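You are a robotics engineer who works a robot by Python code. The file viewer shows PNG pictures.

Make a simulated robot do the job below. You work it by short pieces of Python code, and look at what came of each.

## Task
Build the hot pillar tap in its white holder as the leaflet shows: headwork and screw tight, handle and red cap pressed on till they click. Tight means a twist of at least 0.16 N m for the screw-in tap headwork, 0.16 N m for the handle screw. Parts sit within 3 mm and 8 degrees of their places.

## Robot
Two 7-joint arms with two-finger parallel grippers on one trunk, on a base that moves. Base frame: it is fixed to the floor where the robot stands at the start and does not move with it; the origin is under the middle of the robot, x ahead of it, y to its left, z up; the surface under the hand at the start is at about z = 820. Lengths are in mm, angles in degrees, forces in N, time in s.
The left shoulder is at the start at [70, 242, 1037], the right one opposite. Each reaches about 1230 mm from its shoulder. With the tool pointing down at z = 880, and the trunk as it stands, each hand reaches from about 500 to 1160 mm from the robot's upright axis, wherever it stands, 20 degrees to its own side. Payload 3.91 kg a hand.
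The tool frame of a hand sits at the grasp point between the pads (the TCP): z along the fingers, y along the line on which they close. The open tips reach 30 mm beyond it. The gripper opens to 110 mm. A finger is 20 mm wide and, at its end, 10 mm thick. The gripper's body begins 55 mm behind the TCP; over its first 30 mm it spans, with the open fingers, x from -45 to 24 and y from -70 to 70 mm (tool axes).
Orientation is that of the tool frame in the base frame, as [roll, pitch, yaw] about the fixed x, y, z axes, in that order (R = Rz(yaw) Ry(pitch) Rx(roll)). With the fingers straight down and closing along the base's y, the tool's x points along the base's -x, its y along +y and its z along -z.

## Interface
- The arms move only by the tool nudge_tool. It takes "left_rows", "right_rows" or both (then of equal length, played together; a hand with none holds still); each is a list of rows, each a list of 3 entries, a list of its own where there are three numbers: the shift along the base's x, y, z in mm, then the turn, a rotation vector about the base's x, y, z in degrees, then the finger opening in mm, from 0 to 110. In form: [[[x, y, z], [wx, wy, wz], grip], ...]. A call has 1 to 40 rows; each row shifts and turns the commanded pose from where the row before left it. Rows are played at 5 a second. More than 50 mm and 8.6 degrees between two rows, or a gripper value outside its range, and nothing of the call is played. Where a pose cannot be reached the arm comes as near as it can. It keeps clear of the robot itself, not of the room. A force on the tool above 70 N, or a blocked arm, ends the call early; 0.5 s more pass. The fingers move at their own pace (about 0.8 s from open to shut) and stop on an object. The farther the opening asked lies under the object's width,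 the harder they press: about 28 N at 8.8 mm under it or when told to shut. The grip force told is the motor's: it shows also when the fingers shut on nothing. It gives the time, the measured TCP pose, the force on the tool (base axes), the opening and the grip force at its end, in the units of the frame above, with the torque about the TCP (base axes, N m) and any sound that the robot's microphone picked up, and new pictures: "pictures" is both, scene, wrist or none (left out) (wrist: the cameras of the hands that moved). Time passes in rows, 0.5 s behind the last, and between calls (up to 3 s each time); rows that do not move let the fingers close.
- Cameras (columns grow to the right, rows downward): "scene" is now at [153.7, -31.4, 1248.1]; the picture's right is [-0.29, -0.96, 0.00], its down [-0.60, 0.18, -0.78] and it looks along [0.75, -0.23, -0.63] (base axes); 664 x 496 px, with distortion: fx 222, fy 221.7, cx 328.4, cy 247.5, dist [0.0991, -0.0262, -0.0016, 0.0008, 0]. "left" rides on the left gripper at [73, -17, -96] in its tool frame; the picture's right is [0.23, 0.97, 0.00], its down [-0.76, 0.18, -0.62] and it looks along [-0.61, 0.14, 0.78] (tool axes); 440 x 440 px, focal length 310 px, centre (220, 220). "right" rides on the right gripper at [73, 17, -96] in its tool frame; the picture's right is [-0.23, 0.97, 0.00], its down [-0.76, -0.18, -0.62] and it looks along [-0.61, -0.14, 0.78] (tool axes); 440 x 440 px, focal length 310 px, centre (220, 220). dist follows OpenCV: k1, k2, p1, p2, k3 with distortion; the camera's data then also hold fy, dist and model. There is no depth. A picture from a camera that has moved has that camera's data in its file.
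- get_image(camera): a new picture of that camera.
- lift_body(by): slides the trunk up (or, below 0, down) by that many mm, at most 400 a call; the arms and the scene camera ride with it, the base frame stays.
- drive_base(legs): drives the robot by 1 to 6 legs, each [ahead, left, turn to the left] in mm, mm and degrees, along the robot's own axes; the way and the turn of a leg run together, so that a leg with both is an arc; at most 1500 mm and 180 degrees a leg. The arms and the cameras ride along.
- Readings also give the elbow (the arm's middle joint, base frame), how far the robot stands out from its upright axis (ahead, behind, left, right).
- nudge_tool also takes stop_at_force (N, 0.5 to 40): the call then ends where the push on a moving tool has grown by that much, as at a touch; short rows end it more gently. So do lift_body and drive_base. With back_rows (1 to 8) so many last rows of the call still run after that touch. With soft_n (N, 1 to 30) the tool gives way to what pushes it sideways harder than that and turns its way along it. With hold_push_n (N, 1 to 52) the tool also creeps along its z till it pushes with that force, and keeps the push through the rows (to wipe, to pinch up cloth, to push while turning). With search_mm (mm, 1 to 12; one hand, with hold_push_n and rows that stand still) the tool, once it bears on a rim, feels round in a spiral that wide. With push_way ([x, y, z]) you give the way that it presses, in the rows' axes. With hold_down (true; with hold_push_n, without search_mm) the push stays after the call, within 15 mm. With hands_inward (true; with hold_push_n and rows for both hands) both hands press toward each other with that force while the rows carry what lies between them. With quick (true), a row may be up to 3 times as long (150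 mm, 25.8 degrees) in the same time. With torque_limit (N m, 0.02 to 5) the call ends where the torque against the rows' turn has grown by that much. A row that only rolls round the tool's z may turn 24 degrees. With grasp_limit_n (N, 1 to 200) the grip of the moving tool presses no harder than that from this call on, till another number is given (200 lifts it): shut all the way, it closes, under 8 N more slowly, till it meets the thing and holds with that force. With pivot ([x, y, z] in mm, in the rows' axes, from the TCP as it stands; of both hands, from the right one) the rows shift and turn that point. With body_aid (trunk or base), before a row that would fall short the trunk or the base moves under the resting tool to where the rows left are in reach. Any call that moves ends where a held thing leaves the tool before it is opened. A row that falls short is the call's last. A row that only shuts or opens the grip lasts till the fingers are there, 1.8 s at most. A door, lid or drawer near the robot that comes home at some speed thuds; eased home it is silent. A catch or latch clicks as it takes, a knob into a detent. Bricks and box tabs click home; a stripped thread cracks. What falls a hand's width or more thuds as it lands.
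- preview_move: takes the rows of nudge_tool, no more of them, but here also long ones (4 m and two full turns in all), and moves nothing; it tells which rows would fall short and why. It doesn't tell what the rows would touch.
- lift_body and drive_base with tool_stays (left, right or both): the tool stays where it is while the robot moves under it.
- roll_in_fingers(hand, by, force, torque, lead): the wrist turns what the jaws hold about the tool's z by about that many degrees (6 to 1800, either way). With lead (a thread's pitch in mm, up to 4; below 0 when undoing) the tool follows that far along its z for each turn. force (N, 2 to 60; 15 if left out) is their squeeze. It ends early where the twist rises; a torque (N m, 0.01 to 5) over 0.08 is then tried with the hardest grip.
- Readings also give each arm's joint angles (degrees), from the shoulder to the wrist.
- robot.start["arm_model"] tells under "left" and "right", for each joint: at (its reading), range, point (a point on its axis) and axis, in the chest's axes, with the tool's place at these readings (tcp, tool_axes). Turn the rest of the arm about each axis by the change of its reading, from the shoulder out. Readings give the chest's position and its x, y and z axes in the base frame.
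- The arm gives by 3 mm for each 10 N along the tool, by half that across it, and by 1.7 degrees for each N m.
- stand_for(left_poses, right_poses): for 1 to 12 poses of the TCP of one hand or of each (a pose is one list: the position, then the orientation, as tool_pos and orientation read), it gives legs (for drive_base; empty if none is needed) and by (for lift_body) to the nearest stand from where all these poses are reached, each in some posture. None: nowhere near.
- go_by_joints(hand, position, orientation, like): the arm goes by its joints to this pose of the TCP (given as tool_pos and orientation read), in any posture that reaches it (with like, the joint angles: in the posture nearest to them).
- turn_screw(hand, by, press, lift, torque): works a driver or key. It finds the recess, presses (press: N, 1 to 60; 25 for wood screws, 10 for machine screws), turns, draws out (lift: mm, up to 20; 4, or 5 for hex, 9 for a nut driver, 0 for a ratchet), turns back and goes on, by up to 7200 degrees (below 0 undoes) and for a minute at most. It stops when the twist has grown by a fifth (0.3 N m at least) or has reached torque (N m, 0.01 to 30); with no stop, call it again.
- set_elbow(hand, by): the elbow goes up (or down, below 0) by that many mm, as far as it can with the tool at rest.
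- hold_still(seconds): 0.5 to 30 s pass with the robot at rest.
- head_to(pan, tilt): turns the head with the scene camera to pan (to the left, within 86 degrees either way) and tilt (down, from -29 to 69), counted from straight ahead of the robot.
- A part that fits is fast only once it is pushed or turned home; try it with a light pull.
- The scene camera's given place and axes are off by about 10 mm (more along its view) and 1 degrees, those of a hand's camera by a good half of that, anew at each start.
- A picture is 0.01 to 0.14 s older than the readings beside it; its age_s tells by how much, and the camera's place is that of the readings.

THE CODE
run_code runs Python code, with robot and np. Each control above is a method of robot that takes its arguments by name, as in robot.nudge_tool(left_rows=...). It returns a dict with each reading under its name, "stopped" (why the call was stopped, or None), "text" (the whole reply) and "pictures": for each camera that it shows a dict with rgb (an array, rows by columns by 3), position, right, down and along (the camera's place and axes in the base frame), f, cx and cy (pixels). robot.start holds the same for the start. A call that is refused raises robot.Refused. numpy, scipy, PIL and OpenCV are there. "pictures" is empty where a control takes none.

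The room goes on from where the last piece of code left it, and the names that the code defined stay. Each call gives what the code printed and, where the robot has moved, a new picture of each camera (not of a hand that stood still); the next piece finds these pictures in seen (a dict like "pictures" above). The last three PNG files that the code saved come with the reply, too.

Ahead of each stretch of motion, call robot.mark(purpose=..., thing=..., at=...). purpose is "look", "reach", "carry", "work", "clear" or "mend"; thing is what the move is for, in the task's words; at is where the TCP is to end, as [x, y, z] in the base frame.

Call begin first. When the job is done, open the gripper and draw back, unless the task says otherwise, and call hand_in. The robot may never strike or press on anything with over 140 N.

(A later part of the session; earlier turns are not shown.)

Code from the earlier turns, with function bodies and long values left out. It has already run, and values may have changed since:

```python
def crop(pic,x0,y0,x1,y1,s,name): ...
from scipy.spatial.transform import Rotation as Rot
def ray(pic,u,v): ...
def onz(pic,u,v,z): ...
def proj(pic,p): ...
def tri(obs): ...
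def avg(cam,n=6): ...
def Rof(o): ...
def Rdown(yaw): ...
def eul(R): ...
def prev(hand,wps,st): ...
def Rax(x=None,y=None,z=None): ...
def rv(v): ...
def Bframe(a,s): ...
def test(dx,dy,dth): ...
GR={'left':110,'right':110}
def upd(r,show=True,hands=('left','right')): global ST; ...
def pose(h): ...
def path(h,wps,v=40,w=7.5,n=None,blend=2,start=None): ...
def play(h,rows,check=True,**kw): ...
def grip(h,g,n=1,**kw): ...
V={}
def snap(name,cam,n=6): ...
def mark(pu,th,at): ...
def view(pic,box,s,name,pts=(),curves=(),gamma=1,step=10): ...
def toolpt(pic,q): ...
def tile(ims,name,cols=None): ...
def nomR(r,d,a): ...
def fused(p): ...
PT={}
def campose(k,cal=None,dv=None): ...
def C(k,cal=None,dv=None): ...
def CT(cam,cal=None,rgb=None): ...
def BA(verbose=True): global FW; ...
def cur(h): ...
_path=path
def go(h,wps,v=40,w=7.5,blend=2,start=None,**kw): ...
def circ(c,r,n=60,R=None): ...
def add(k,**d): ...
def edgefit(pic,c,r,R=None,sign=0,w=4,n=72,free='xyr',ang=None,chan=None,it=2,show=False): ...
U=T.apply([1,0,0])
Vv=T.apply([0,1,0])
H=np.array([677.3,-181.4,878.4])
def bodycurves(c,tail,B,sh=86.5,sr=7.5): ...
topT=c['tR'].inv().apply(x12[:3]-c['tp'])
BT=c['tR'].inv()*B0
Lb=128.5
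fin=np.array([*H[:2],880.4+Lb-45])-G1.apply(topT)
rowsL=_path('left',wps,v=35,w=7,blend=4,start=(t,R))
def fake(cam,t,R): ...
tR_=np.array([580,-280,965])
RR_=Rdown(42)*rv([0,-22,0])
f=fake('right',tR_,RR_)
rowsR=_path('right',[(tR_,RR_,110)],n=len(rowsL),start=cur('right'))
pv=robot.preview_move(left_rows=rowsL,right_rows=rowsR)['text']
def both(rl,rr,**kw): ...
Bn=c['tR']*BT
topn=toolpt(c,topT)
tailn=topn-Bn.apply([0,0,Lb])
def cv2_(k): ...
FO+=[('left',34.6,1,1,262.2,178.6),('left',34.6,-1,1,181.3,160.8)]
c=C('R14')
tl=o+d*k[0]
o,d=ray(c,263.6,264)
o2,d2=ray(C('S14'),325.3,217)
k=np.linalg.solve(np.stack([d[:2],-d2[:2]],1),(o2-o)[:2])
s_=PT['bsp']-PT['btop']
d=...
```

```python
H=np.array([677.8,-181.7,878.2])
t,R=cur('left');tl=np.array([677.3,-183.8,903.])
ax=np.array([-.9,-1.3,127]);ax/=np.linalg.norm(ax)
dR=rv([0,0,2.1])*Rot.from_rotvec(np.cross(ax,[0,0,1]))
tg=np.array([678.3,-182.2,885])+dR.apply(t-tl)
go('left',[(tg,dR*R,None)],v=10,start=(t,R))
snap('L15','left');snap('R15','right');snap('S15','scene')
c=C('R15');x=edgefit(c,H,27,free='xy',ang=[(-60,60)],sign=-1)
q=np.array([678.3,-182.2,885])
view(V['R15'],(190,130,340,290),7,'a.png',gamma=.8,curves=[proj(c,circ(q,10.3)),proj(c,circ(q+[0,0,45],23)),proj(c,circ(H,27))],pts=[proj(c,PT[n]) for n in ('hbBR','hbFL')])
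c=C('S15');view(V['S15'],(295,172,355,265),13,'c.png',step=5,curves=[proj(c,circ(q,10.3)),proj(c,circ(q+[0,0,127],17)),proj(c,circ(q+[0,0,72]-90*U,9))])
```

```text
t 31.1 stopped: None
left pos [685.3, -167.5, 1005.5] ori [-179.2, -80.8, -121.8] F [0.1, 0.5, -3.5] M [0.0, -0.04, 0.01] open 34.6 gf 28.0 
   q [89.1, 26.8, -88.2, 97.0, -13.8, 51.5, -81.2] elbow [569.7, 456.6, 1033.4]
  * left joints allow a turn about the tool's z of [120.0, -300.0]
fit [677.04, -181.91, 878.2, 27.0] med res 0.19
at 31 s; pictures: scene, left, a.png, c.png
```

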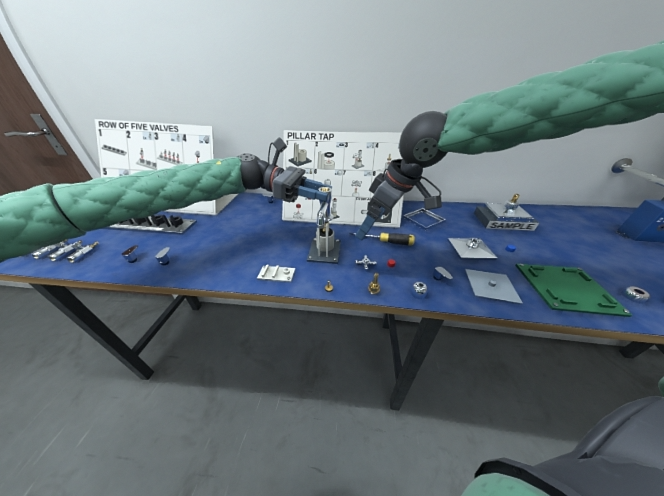

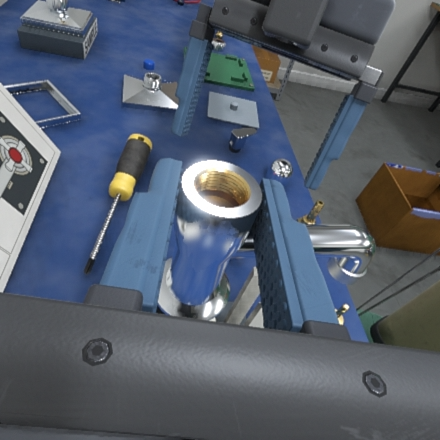

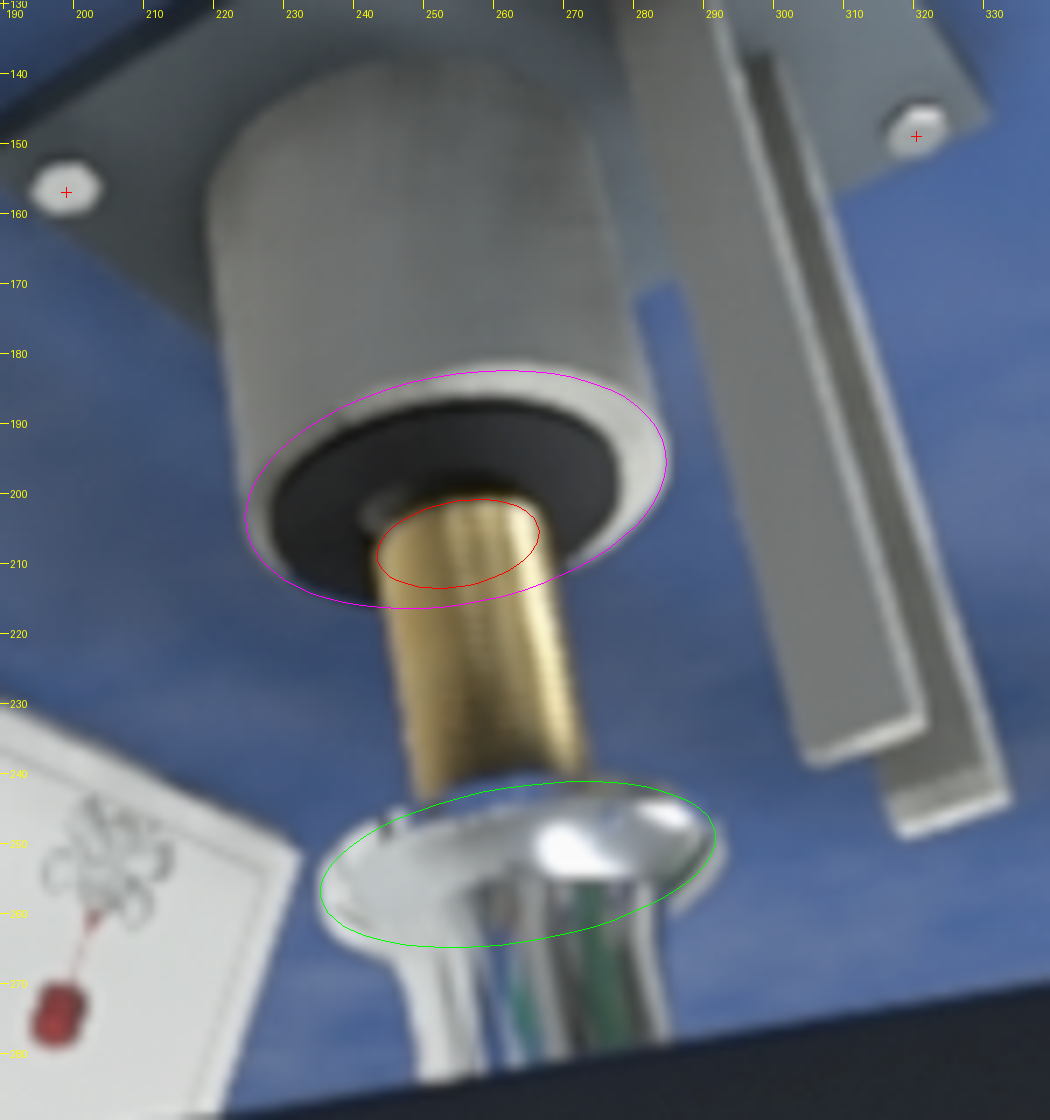

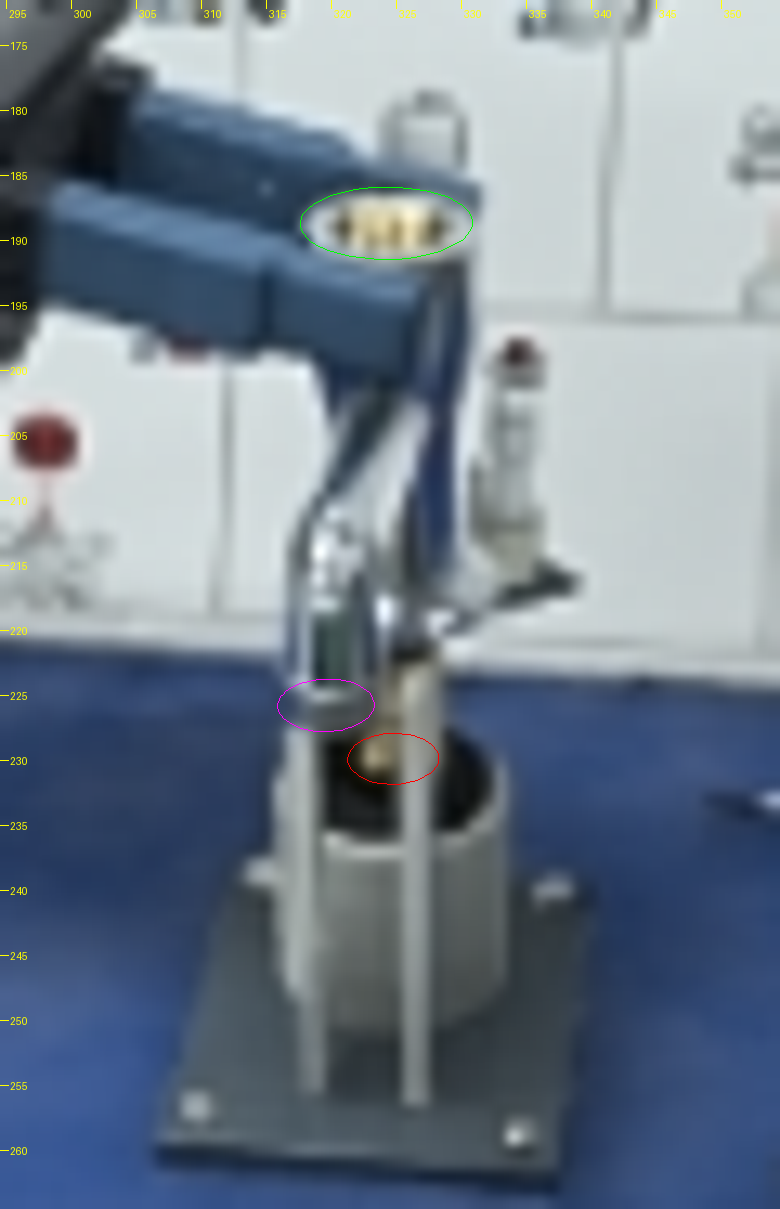

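```python
r=play('left',[[[0,0,-3],[0,0,0],0]]*4+[[[0,0,-5],[0,0,0],0]]*6+[[[0,0,-3],[0,0,0],0]]*4,stop_at_force=6)
snap('L16','left');snap('R16','right');snap('S16','scene')
view(V['R16'],(190,130,380,300),7,'a.png',gamma=.8)
```

```text
t 32.4 stopped: stopped in row 4 (left hand): the force on the tool changed by as much as was asked; the commanded pose now lies on the row's line, as far along as the tool got
left pos [684.9, -168.0, 1001.6] ori [-179.3, -81.1, -121.7] F [-1.2, -0.8, -2.1] M [0.04, -0.04, -0.04] open 34.6 gf 27.5 
   q [88.5, 26.7, -88.0, 97.0, -14.0, 51.6, -81.4] elbow [572.1, 454.8, 1026.5]
  * left joints allow a turn about the tool's z of [120.0, -300.0]
  * stopped in row 4 (left hand) the force on the tool changed by as much as was asked; the commanded pose now lies on the row's line, as far along as the tool got
at 32 s; pictures: scene, left, a.png
```

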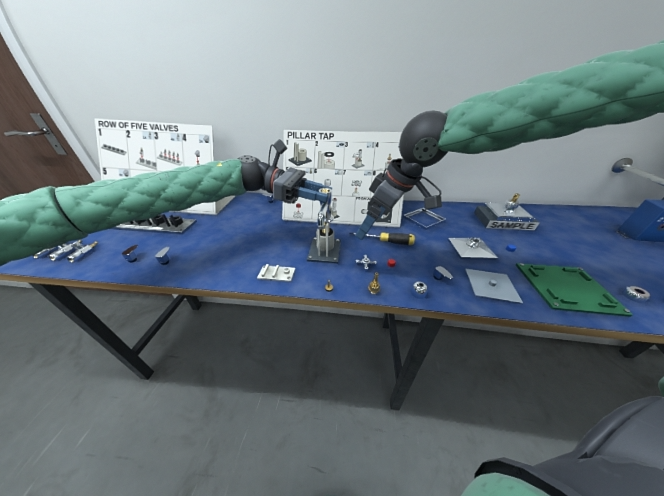

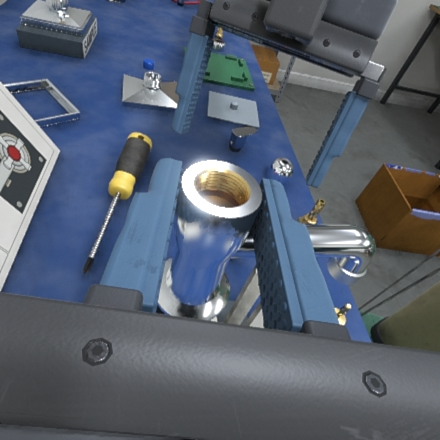

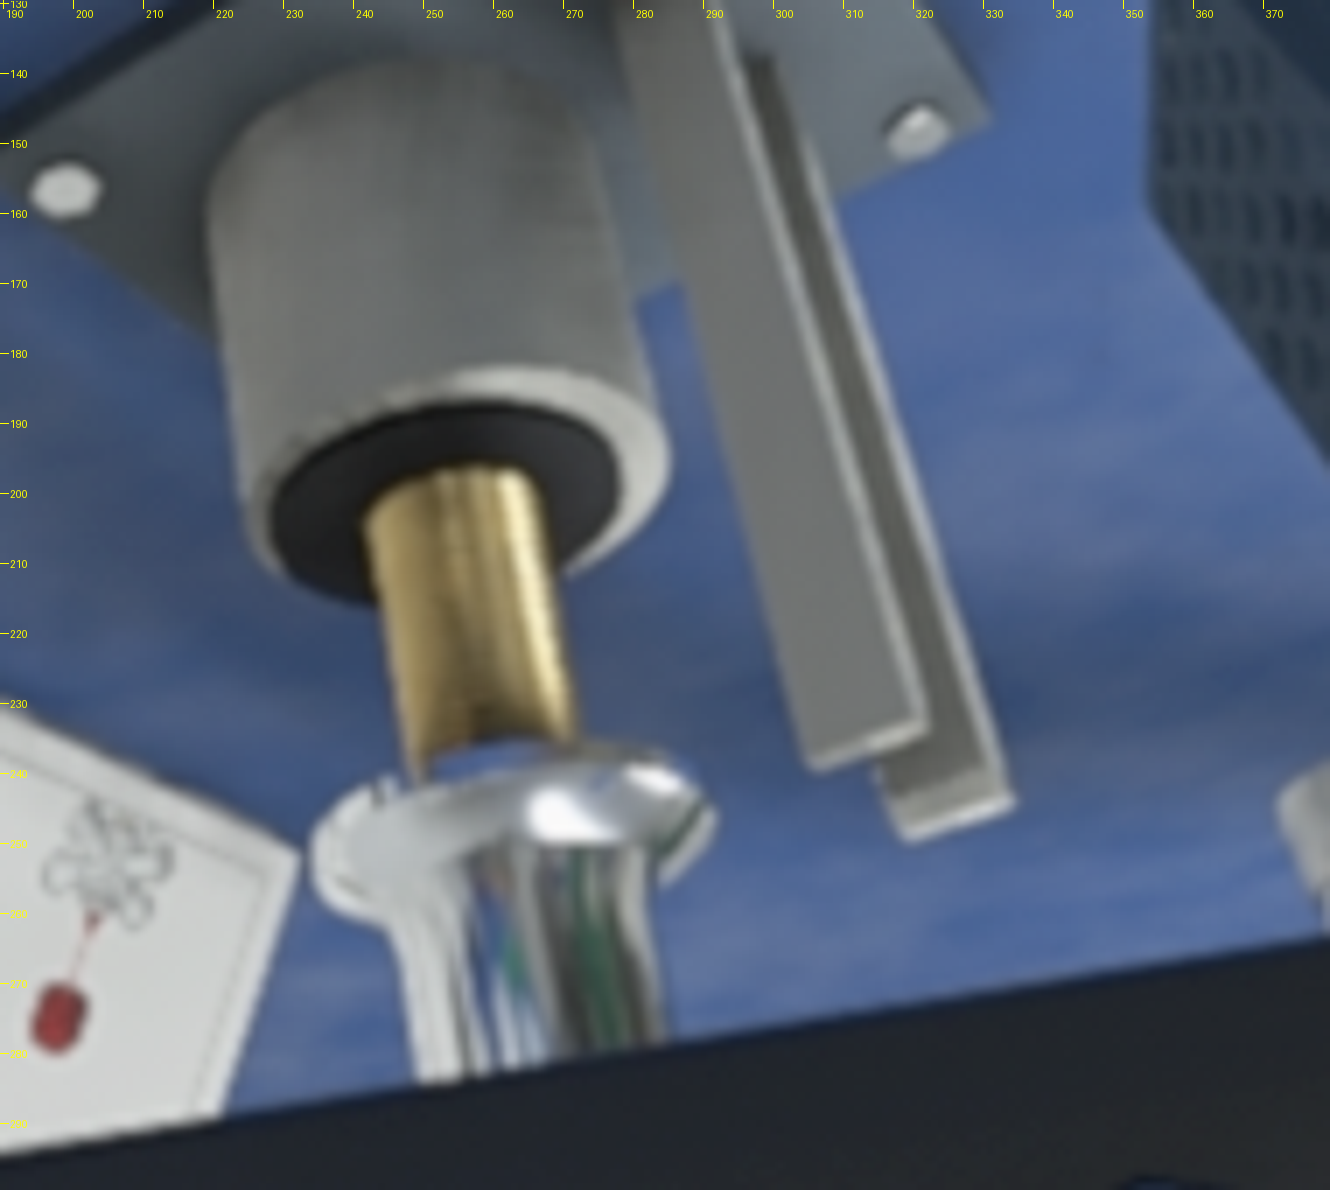

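```python
from scipy.ndimage import map_coordinates,gaussian_filter
def blob(pic,uv,r=6):
    g=pic['rgb'].astype(float).mean(2);u,v=int(round(uv[0])),int(round(uv[1]));w=g[v-r:v+r+1,u-r-2:u+r+3]
    lo,hi=np.percentile(w,20),np.percentile(w,90);m=np.clip((w-lo)/(hi-lo)*2-.5,0,1);yy,xx=np.mgrid[v-r:v+r+1,u-r-2:u+r+3]
    return np.array([(m*xx).sum()/m.sum(),(m*yy).sum()/m.sum()])
for k in ('R14','R15','R16'):
    c=C(k);print(k,[np.round(blob(c,proj(c,PT[n]))-proj(c,PT[n]),2).tolist() for n in ('hbBR','hbFR')])
c=C('R14');wi=edgefit(c,[678.5,-183,880],11.2,free='xyr',w=2.5,sign=-1)
wo=edgefit(c,[678.5,-183,879],23.2,free='xyr',sign=1,ang=[(150,400)])
c=C('R16');wo=edgefit(c,[678.5,-183,879],23.2,free='xyr',sign=1,ang=[(150,400)])
tb=edgefit(c,[678,-182,880],10.4,free='xyr',w=3,sign=-1,ang=[(165,355)])
print(fused(V['L15'])[0],fused(V['L16'])[0])
i1=view(V['R14'],(220,175,290,230),10,'a.png',gamma=.5,curves=[proj(c,circ(tb[:3],tb[3]))],step=5)
i2=view(V['R16'],(220,175,290,230),10,'a.png',gamma=.5,curves=[proj(c,circ(tb[:3],tb[3]))],step=5)
i3=view(V['S14'],(310,217,340,242),22,'a.png',gamma=.6,step=5);i4=view(V['S16'],(310,217,340,242),22,'a.png',gamma=.6,step=5)
tile([i1,i2,i3,i4],'a.png',2)
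```

```text
R14 [[-0.15, 0.26], [0.32, 0.23]]
R15 [[-0.03, -0.48], [0.26, -0.32]]
R16 [[-0.08, 0.14], [0.3, 0.35]]
fit [680.46, -184.0, 880.0, 8.94] med res 0.23
fit [679.36, -182.52, 879.0, 23.17] med res 0.23
fit [679.21, -182.65, 879.0, 23.06] med res 0.22
fit [679.63, -181.58, 880.0, 10.49] med res 0.14
[ 685.9 -167.6 1005.3] [ 685.6 -167.8 1001.6]
at 32 s; pictures: a.png
```

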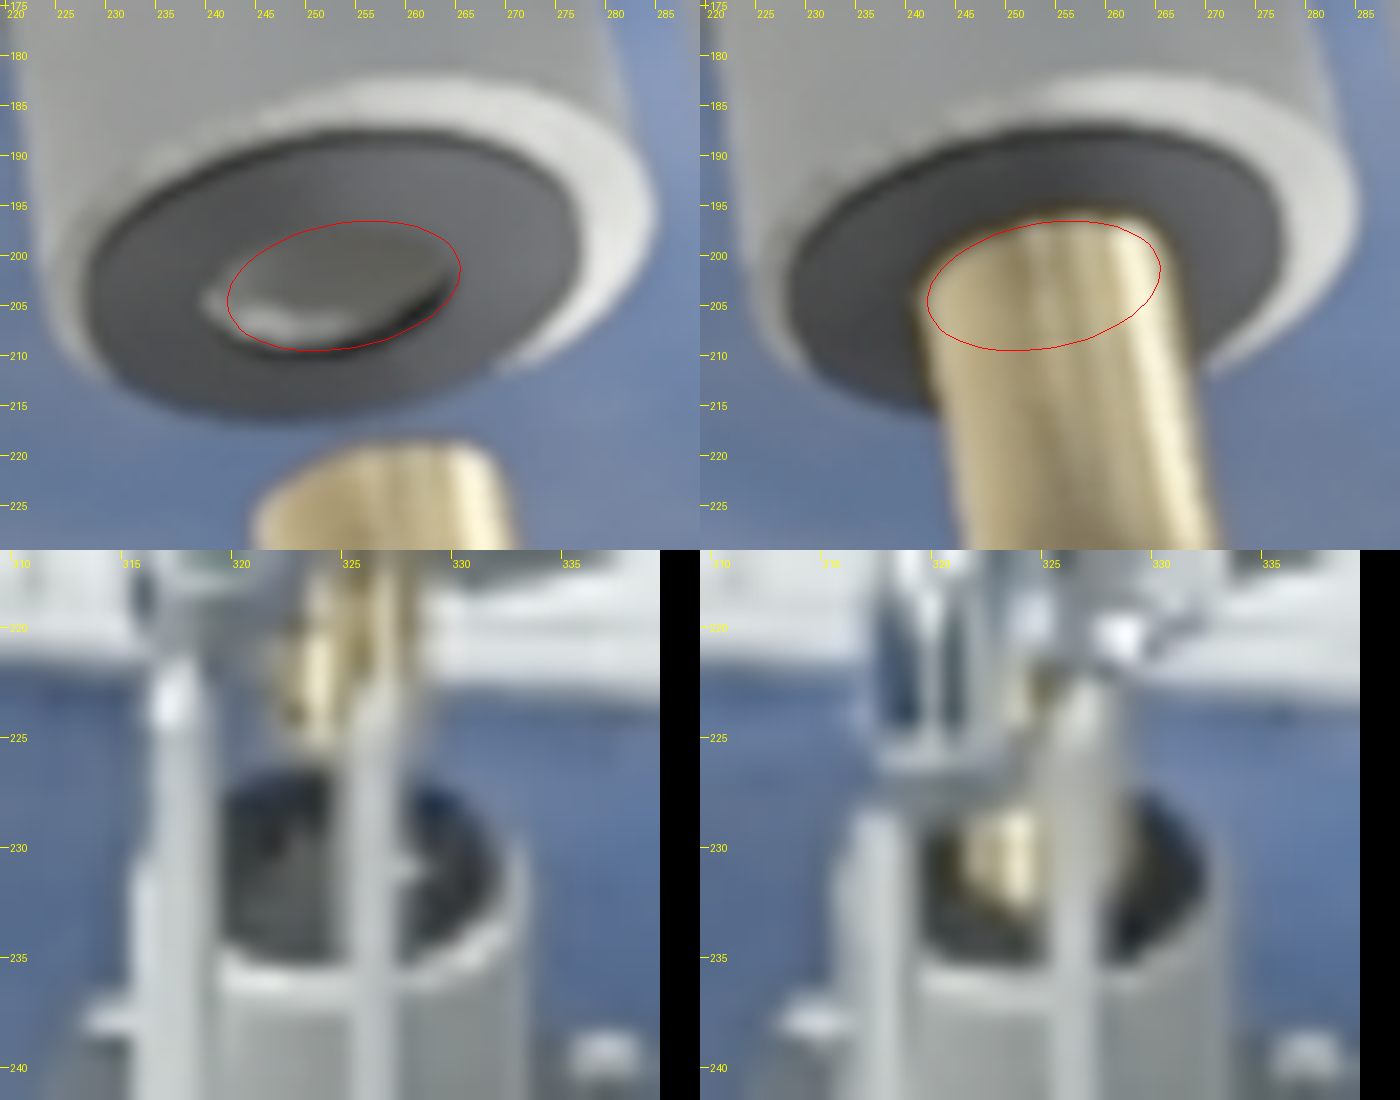

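```python
r=play('left',[[[.7,-.3,.6],[0,0,0],0],[[.7,-.3,.2],[0,0,0],0]]+[[[0,0,-1],[0,0,0],0]]*3+[[[-.6,.45,-.5],[0,0,0],0]]*2+[[[0,0,-2],[0,0,0],0]]*4,stop_at_force=6)
snap('L17','left');snap('R17','right');snap('S17','scene');print(fused(V['L17'])[0])
c=C('R17');wo=edgefit(c,[678.5,-183,879],23.2,free='xyr',sign=1,ang=[(150,400)])
view(V['R17'],(190,130,380,300),7,'a.png',gamma=.8)
```

```text
t 34.9 stopped: None
left pos [686.3, -166.1, 989.4] ori [-178.4, -81.1, -122.5] F [0.2, -0.6, -3.0] M [0.03, -0.12, 0.0] open 34.6 gf 27.6 
   q [87.6, 26.9, -88.0, 97.1, -14.5, 51.5, -82.0] elbow [568.5, 455.1, 1016.7]
  * left joints allow a turn about the tool's z of [120.0, -300.0]
[ 686.8 -166.5  990.2]
fit [677.92, -181.95, 879.0, 23.23] med res 0.23
at 35 s; pictures: scene, left, a.png
```

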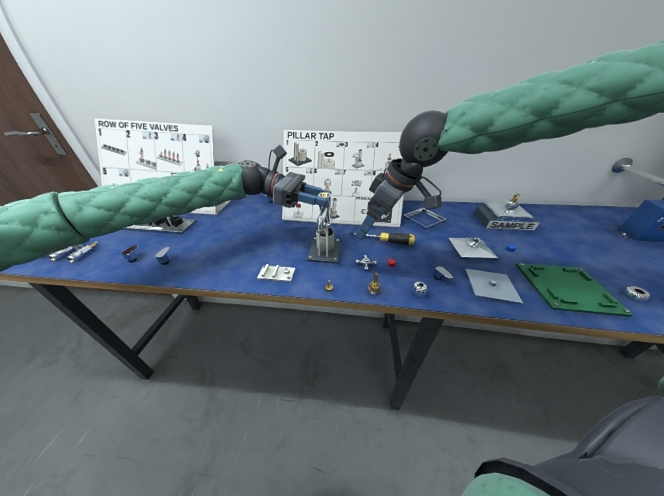

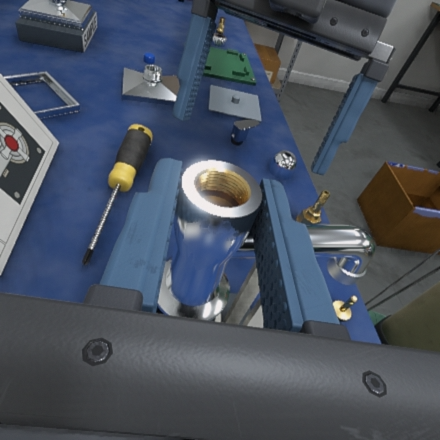

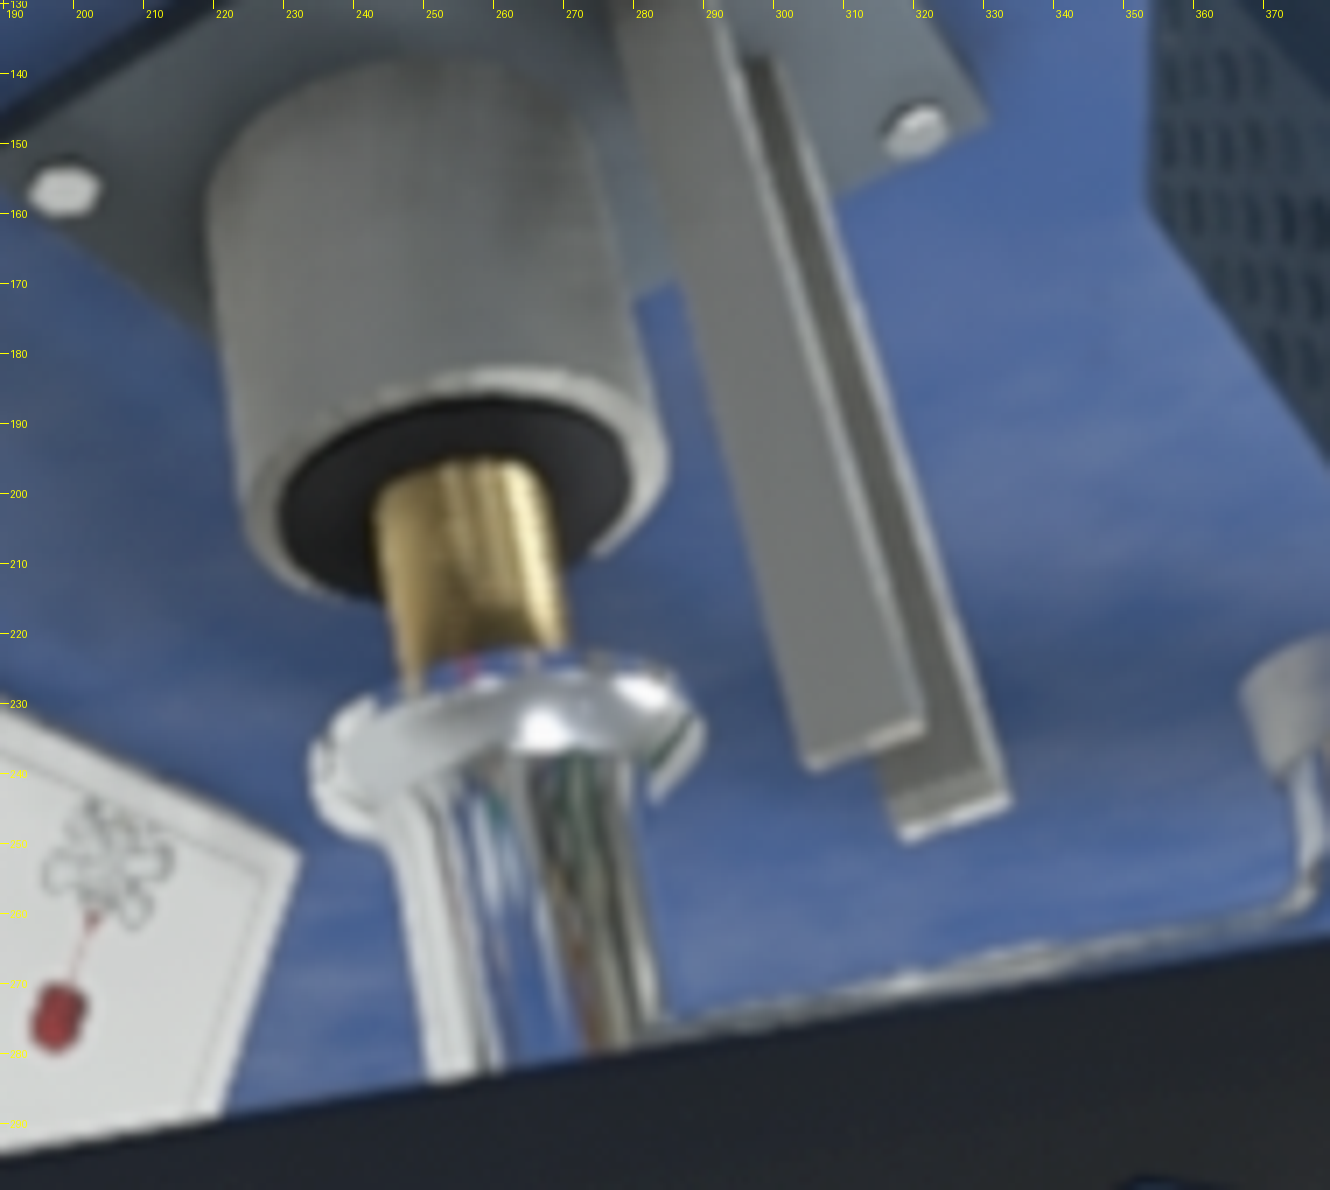

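```python
r=play('left',[[[0,-.1,-5],[0,0,0],0]]*5+[[[0,0,-3],[0,0,0],0]]*5,stop_at_force=7)
snap('L18','left');snap('R18','right');snap('S18','scene');print(fused(V['L18'])[0])
view(V['R18'],(190,130,380,300),7,'a.png',gamma=.8)
view(V['S18'],(295,185,355,265),13,'c.png',step=5)
```

```text
t 37.4 stopped: stopped in row 10 (left hand): the force on the tool changed by as much as was asked; the commanded pose now lies on the row's line, as far along as the tool got
left pos [687.7, -166.3, 956.6] ori [-179.2, -81.1, -121.9] F [-0.2, 2.1, -1.6] M [0.05, -0.01, -0.09] open 34.6 gf 27.9 
   q [85.5, 26.7, -88.9, 96.6, -15.3, 51.5, -84.0] elbow [567.8, 450.7, 999.0]
  * left joints allow a turn about the tool's z of [120.0, -300.0]
  * stopped in row 10 (left hand) the force on the tool changed by as much as was asked; the commanded pose now lies on the row's line, as far along as the tool got
[ 687.4 -166.3  956.9]
at 37 s; pictures: scene, left, a.png, c.png
```

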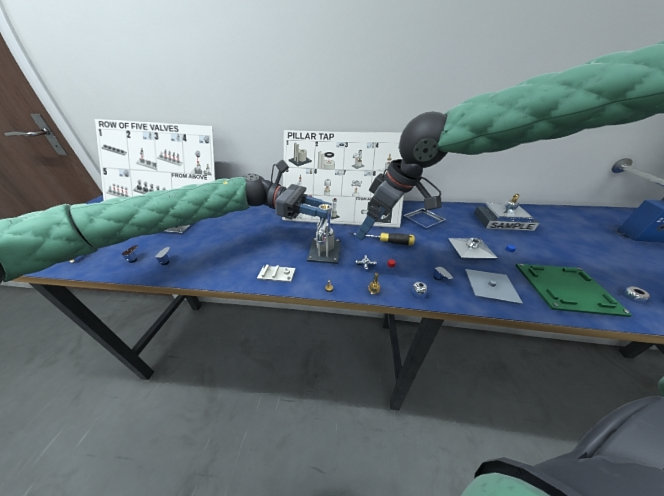

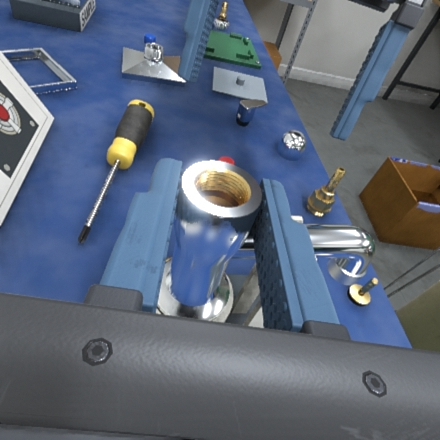

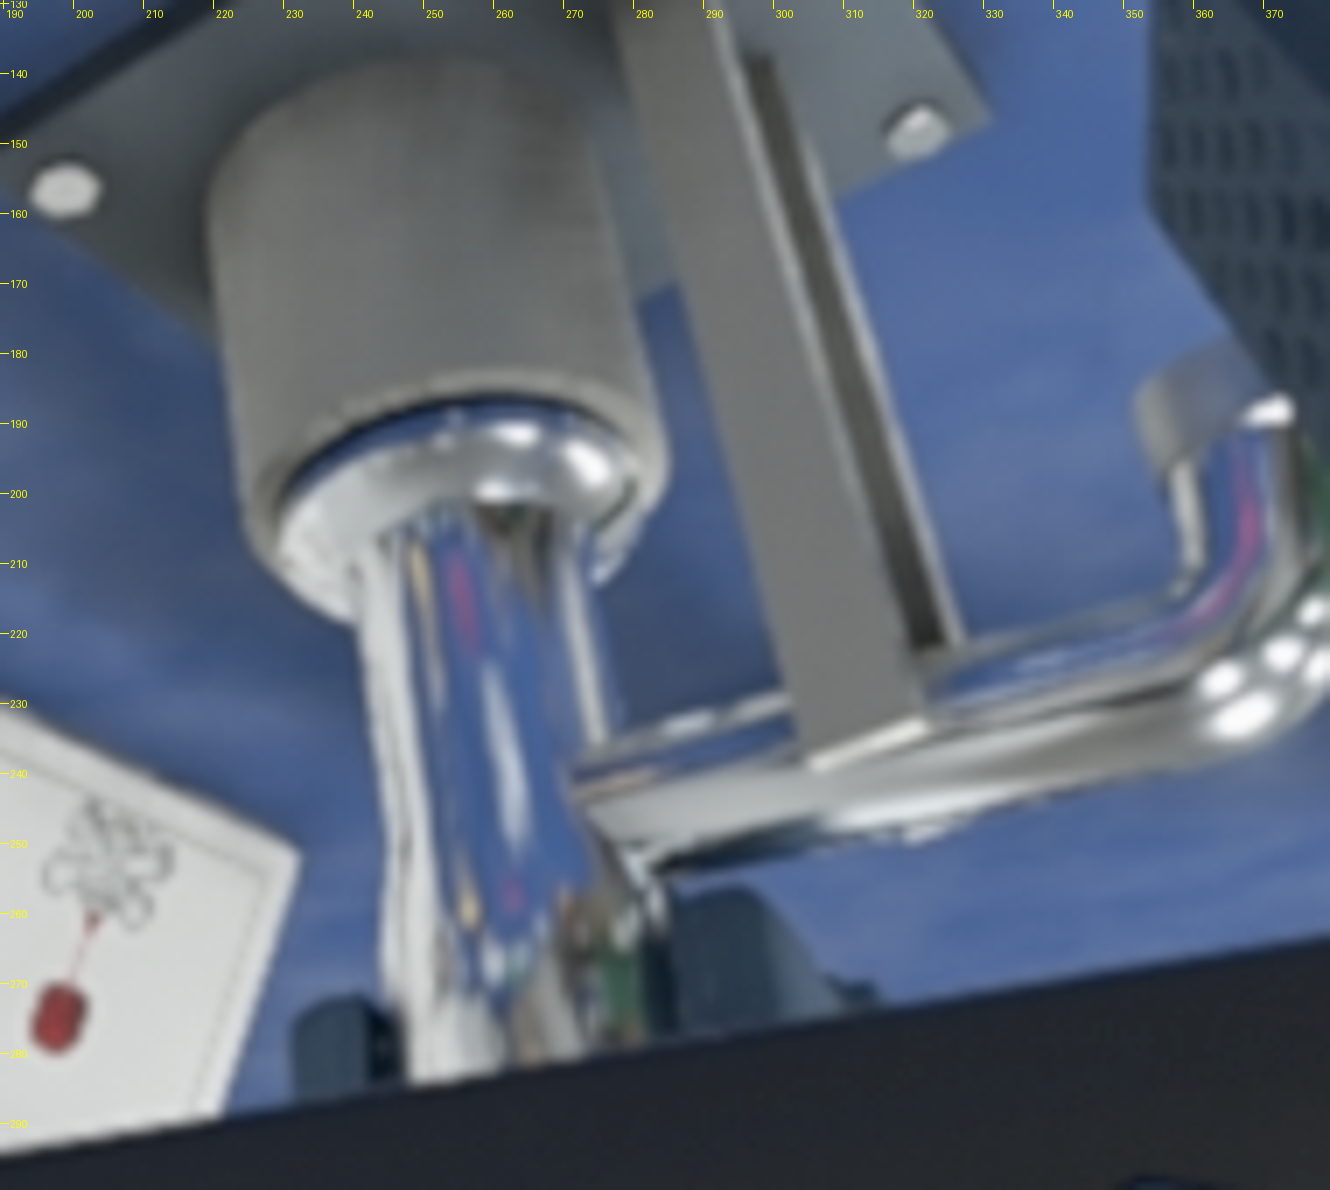

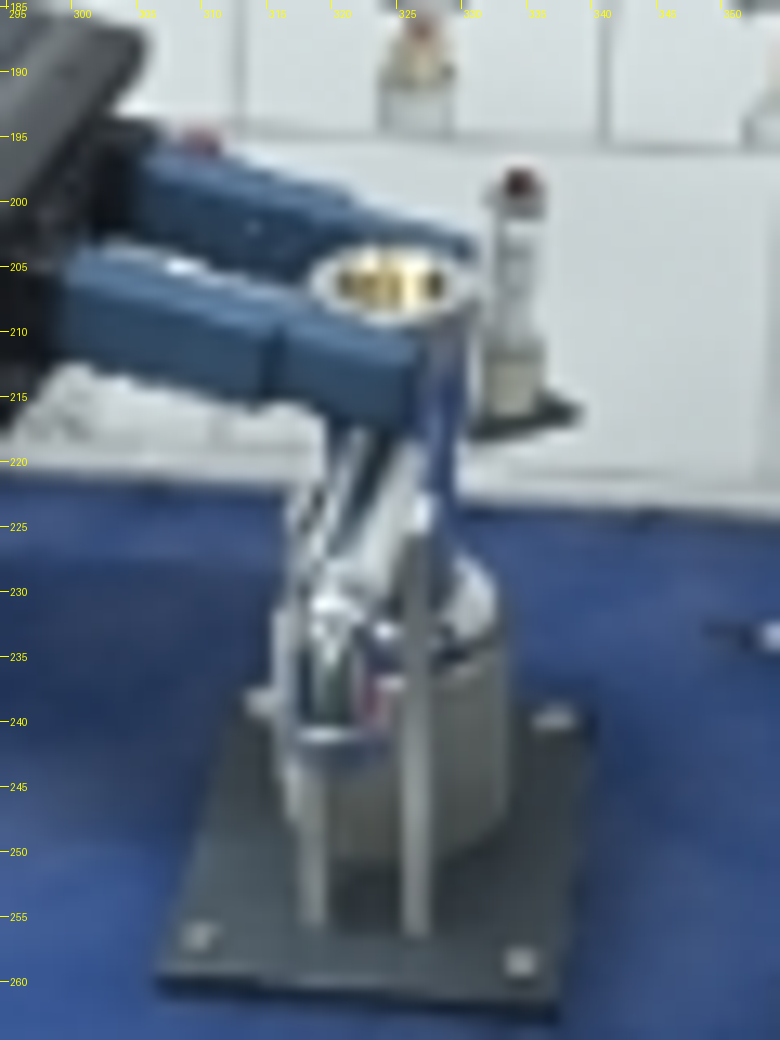

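```python
t,R=cur('left')
LW=np.array([*(H[:2]+Vv[:2]*115),975]);RW=Rax(x=[0,0,1],z=-Vv)
RW=rv([0,0,-4])*RW
f=fake('left',LW,RW);print(f['position'],proj(f,[[*H[:2],z] for z in (880,963,1000,1035)]).round().tolist())
mark('clear','tap body',LW)
GR['left']=44
rl=[[[0,0,0],[0,0,0],44]]+_path('left',[(t-R.apply([0,0,50]),None,44),(LW,RW,70)],v=25,start=(t,R))
play('left',rl)
J=PT['jtop'].copy()
mark('reach','brass jumper',[J[0],J[1],873])
go('right',[([J[0],J[1]-10,950],Rdown(4),24),([J[0],J[1],910],Rdown(0),24)],v=35)
snap('L19','left');snap('R19','right');snap('S19','scene')
c=C('R19');view(V['R19'],(140,60,320,240),6,'a.png',gamma=.8,pts=[proj(c,J),proj(c,[J[0],J[1],822])])
c=C('L19');view(V['L19'],(150,40,300,240),6,'b.png',gamma=.8,curves=[proj(c,circ([*H[:2],963],11.1)),proj(c,circ(H,27))])
```

```text
[ 781.2   -3.7 1050.5] [[184.0, 224.0], [203.0, 133.0], [215.0, 78.0], [229.0, 12.0]]
t 39.5 stopped: None
left pos [724.0, -78.6, 976.0] ori [-140.6, -89.4, -157.1] F [0.2, 0.3, 0.0] M [-0.06, -0.01, 0.02] open 69.4 gf 0.0 
   q [80.9, 33.9, -83.4, 96.2, -9.6, 56.0, -87.7] elbow [534.7, 514.2, 969.8]
  * left joints allow a turn about the tool's z of [120.0, -300.0]
t 41.9 stopped: None
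right pos [511.8, -143.1, 911.0] ori [-179.7, 0.0, -179.9] F [0.3, -0.8, -0.6] M [-0.02, -0.04, -0.02] open 24.0 gf 0.1 
   q [-43.5, 139.5, 48.5, 137.4, 109.0, -61.6, 79.5] elbow [381.1, -571.1, 1333.4]
  * right joints allow a turn about the tool's z of [90.0, -250.0]
at 42 s; pictures: scene, right, left, a.png, b.png
```

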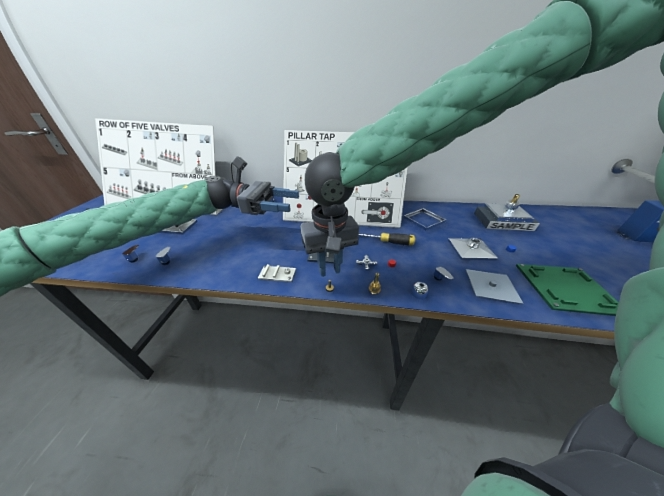

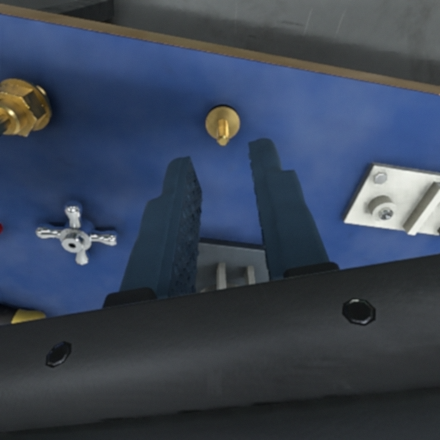

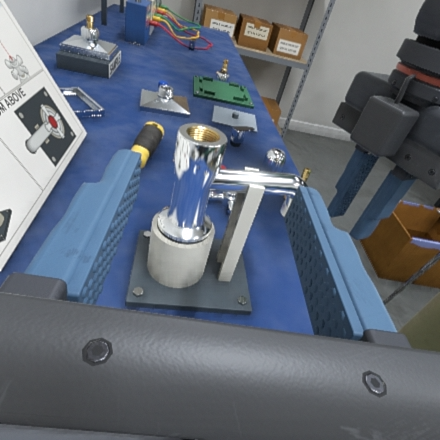

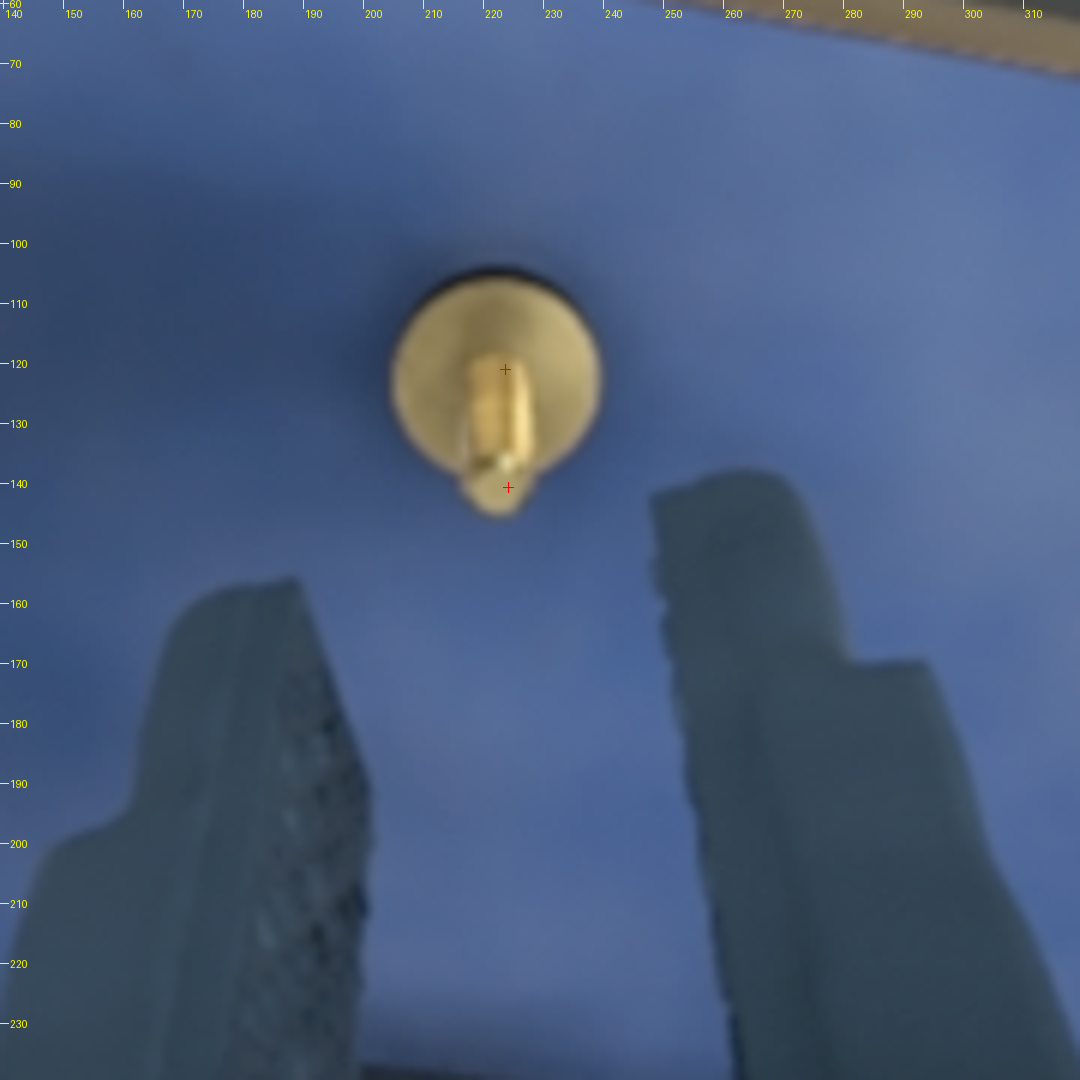

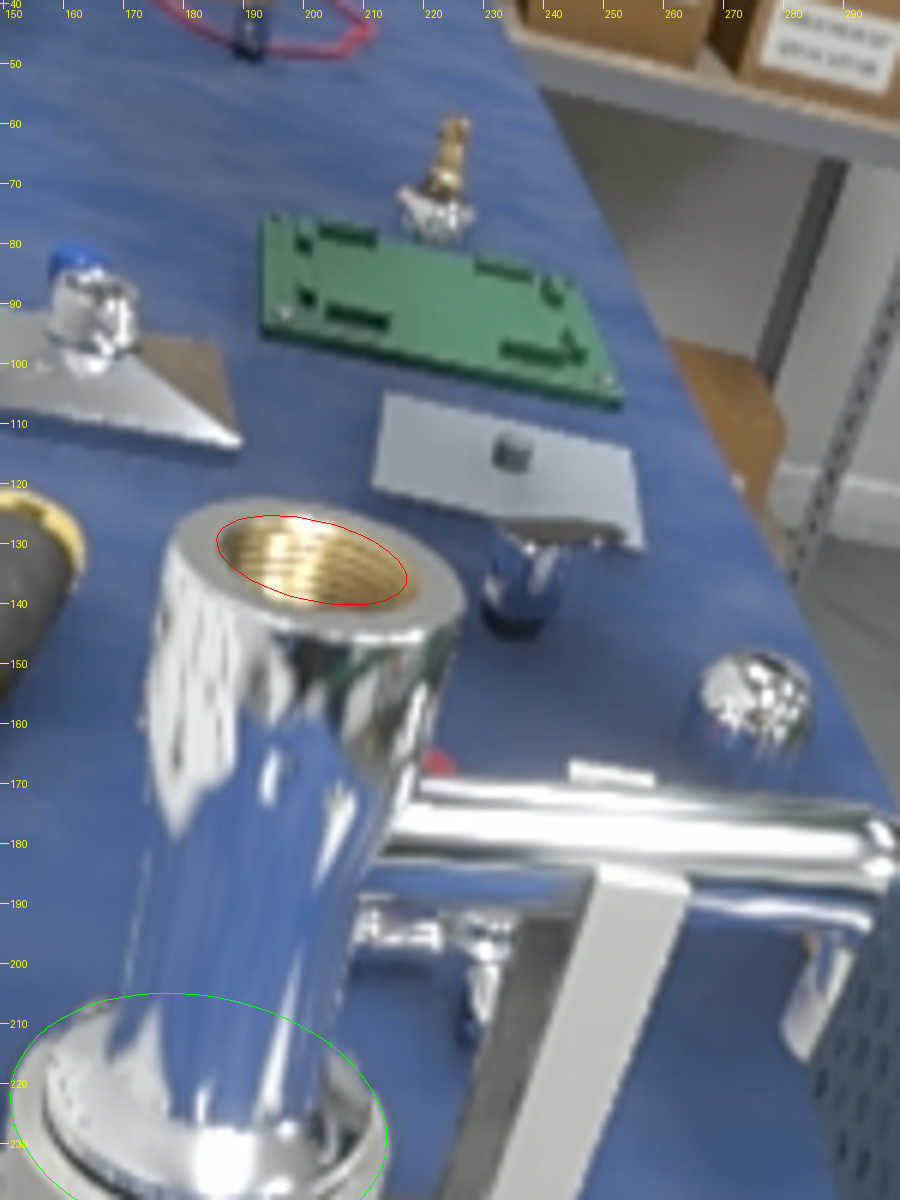

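```python
def patches(k,names,name,r=18,s=11,gamma=.8):
    c=C(k);ims=[]
    for n in names:
        u,v=proj(c,PT[n]);print(n,round(u,1),round(v,1));ims.append(view(V[k],(int(u)-r,int(v)-r,int(u)+r,int(v)+r),s,name,gamma=gamma,pts=[(u,v)],step=5))
    tile(ims,name,min(3,len(ims)))
patches('R19',['handle','screw','bolt','c2','c3','jtop'],'a.png')
patches('L19',['hbBL','hbFL','spin','shroud','hbBR'],'b.png')
patches('L18',['jtop','spin','shroud'],'c.png')
```

```text
handle 73.4 244.5
screw 386.6 214.5
bolt 380.7 178.6
c2 373.6 164.0
c3 343.4 222.2
jtop 224.2 140.8
hbBL 137.6 289.9
hbFL 241.9 298.2
spin 306.7 167.9
shroud 276.9 149.4
hbBR 146.9 232.7
jtop 374.9 279.6
spin 341.3 168.8
shroud 296.8 133.5
at 42 s; pictures: a.png, b.png, c.png
```

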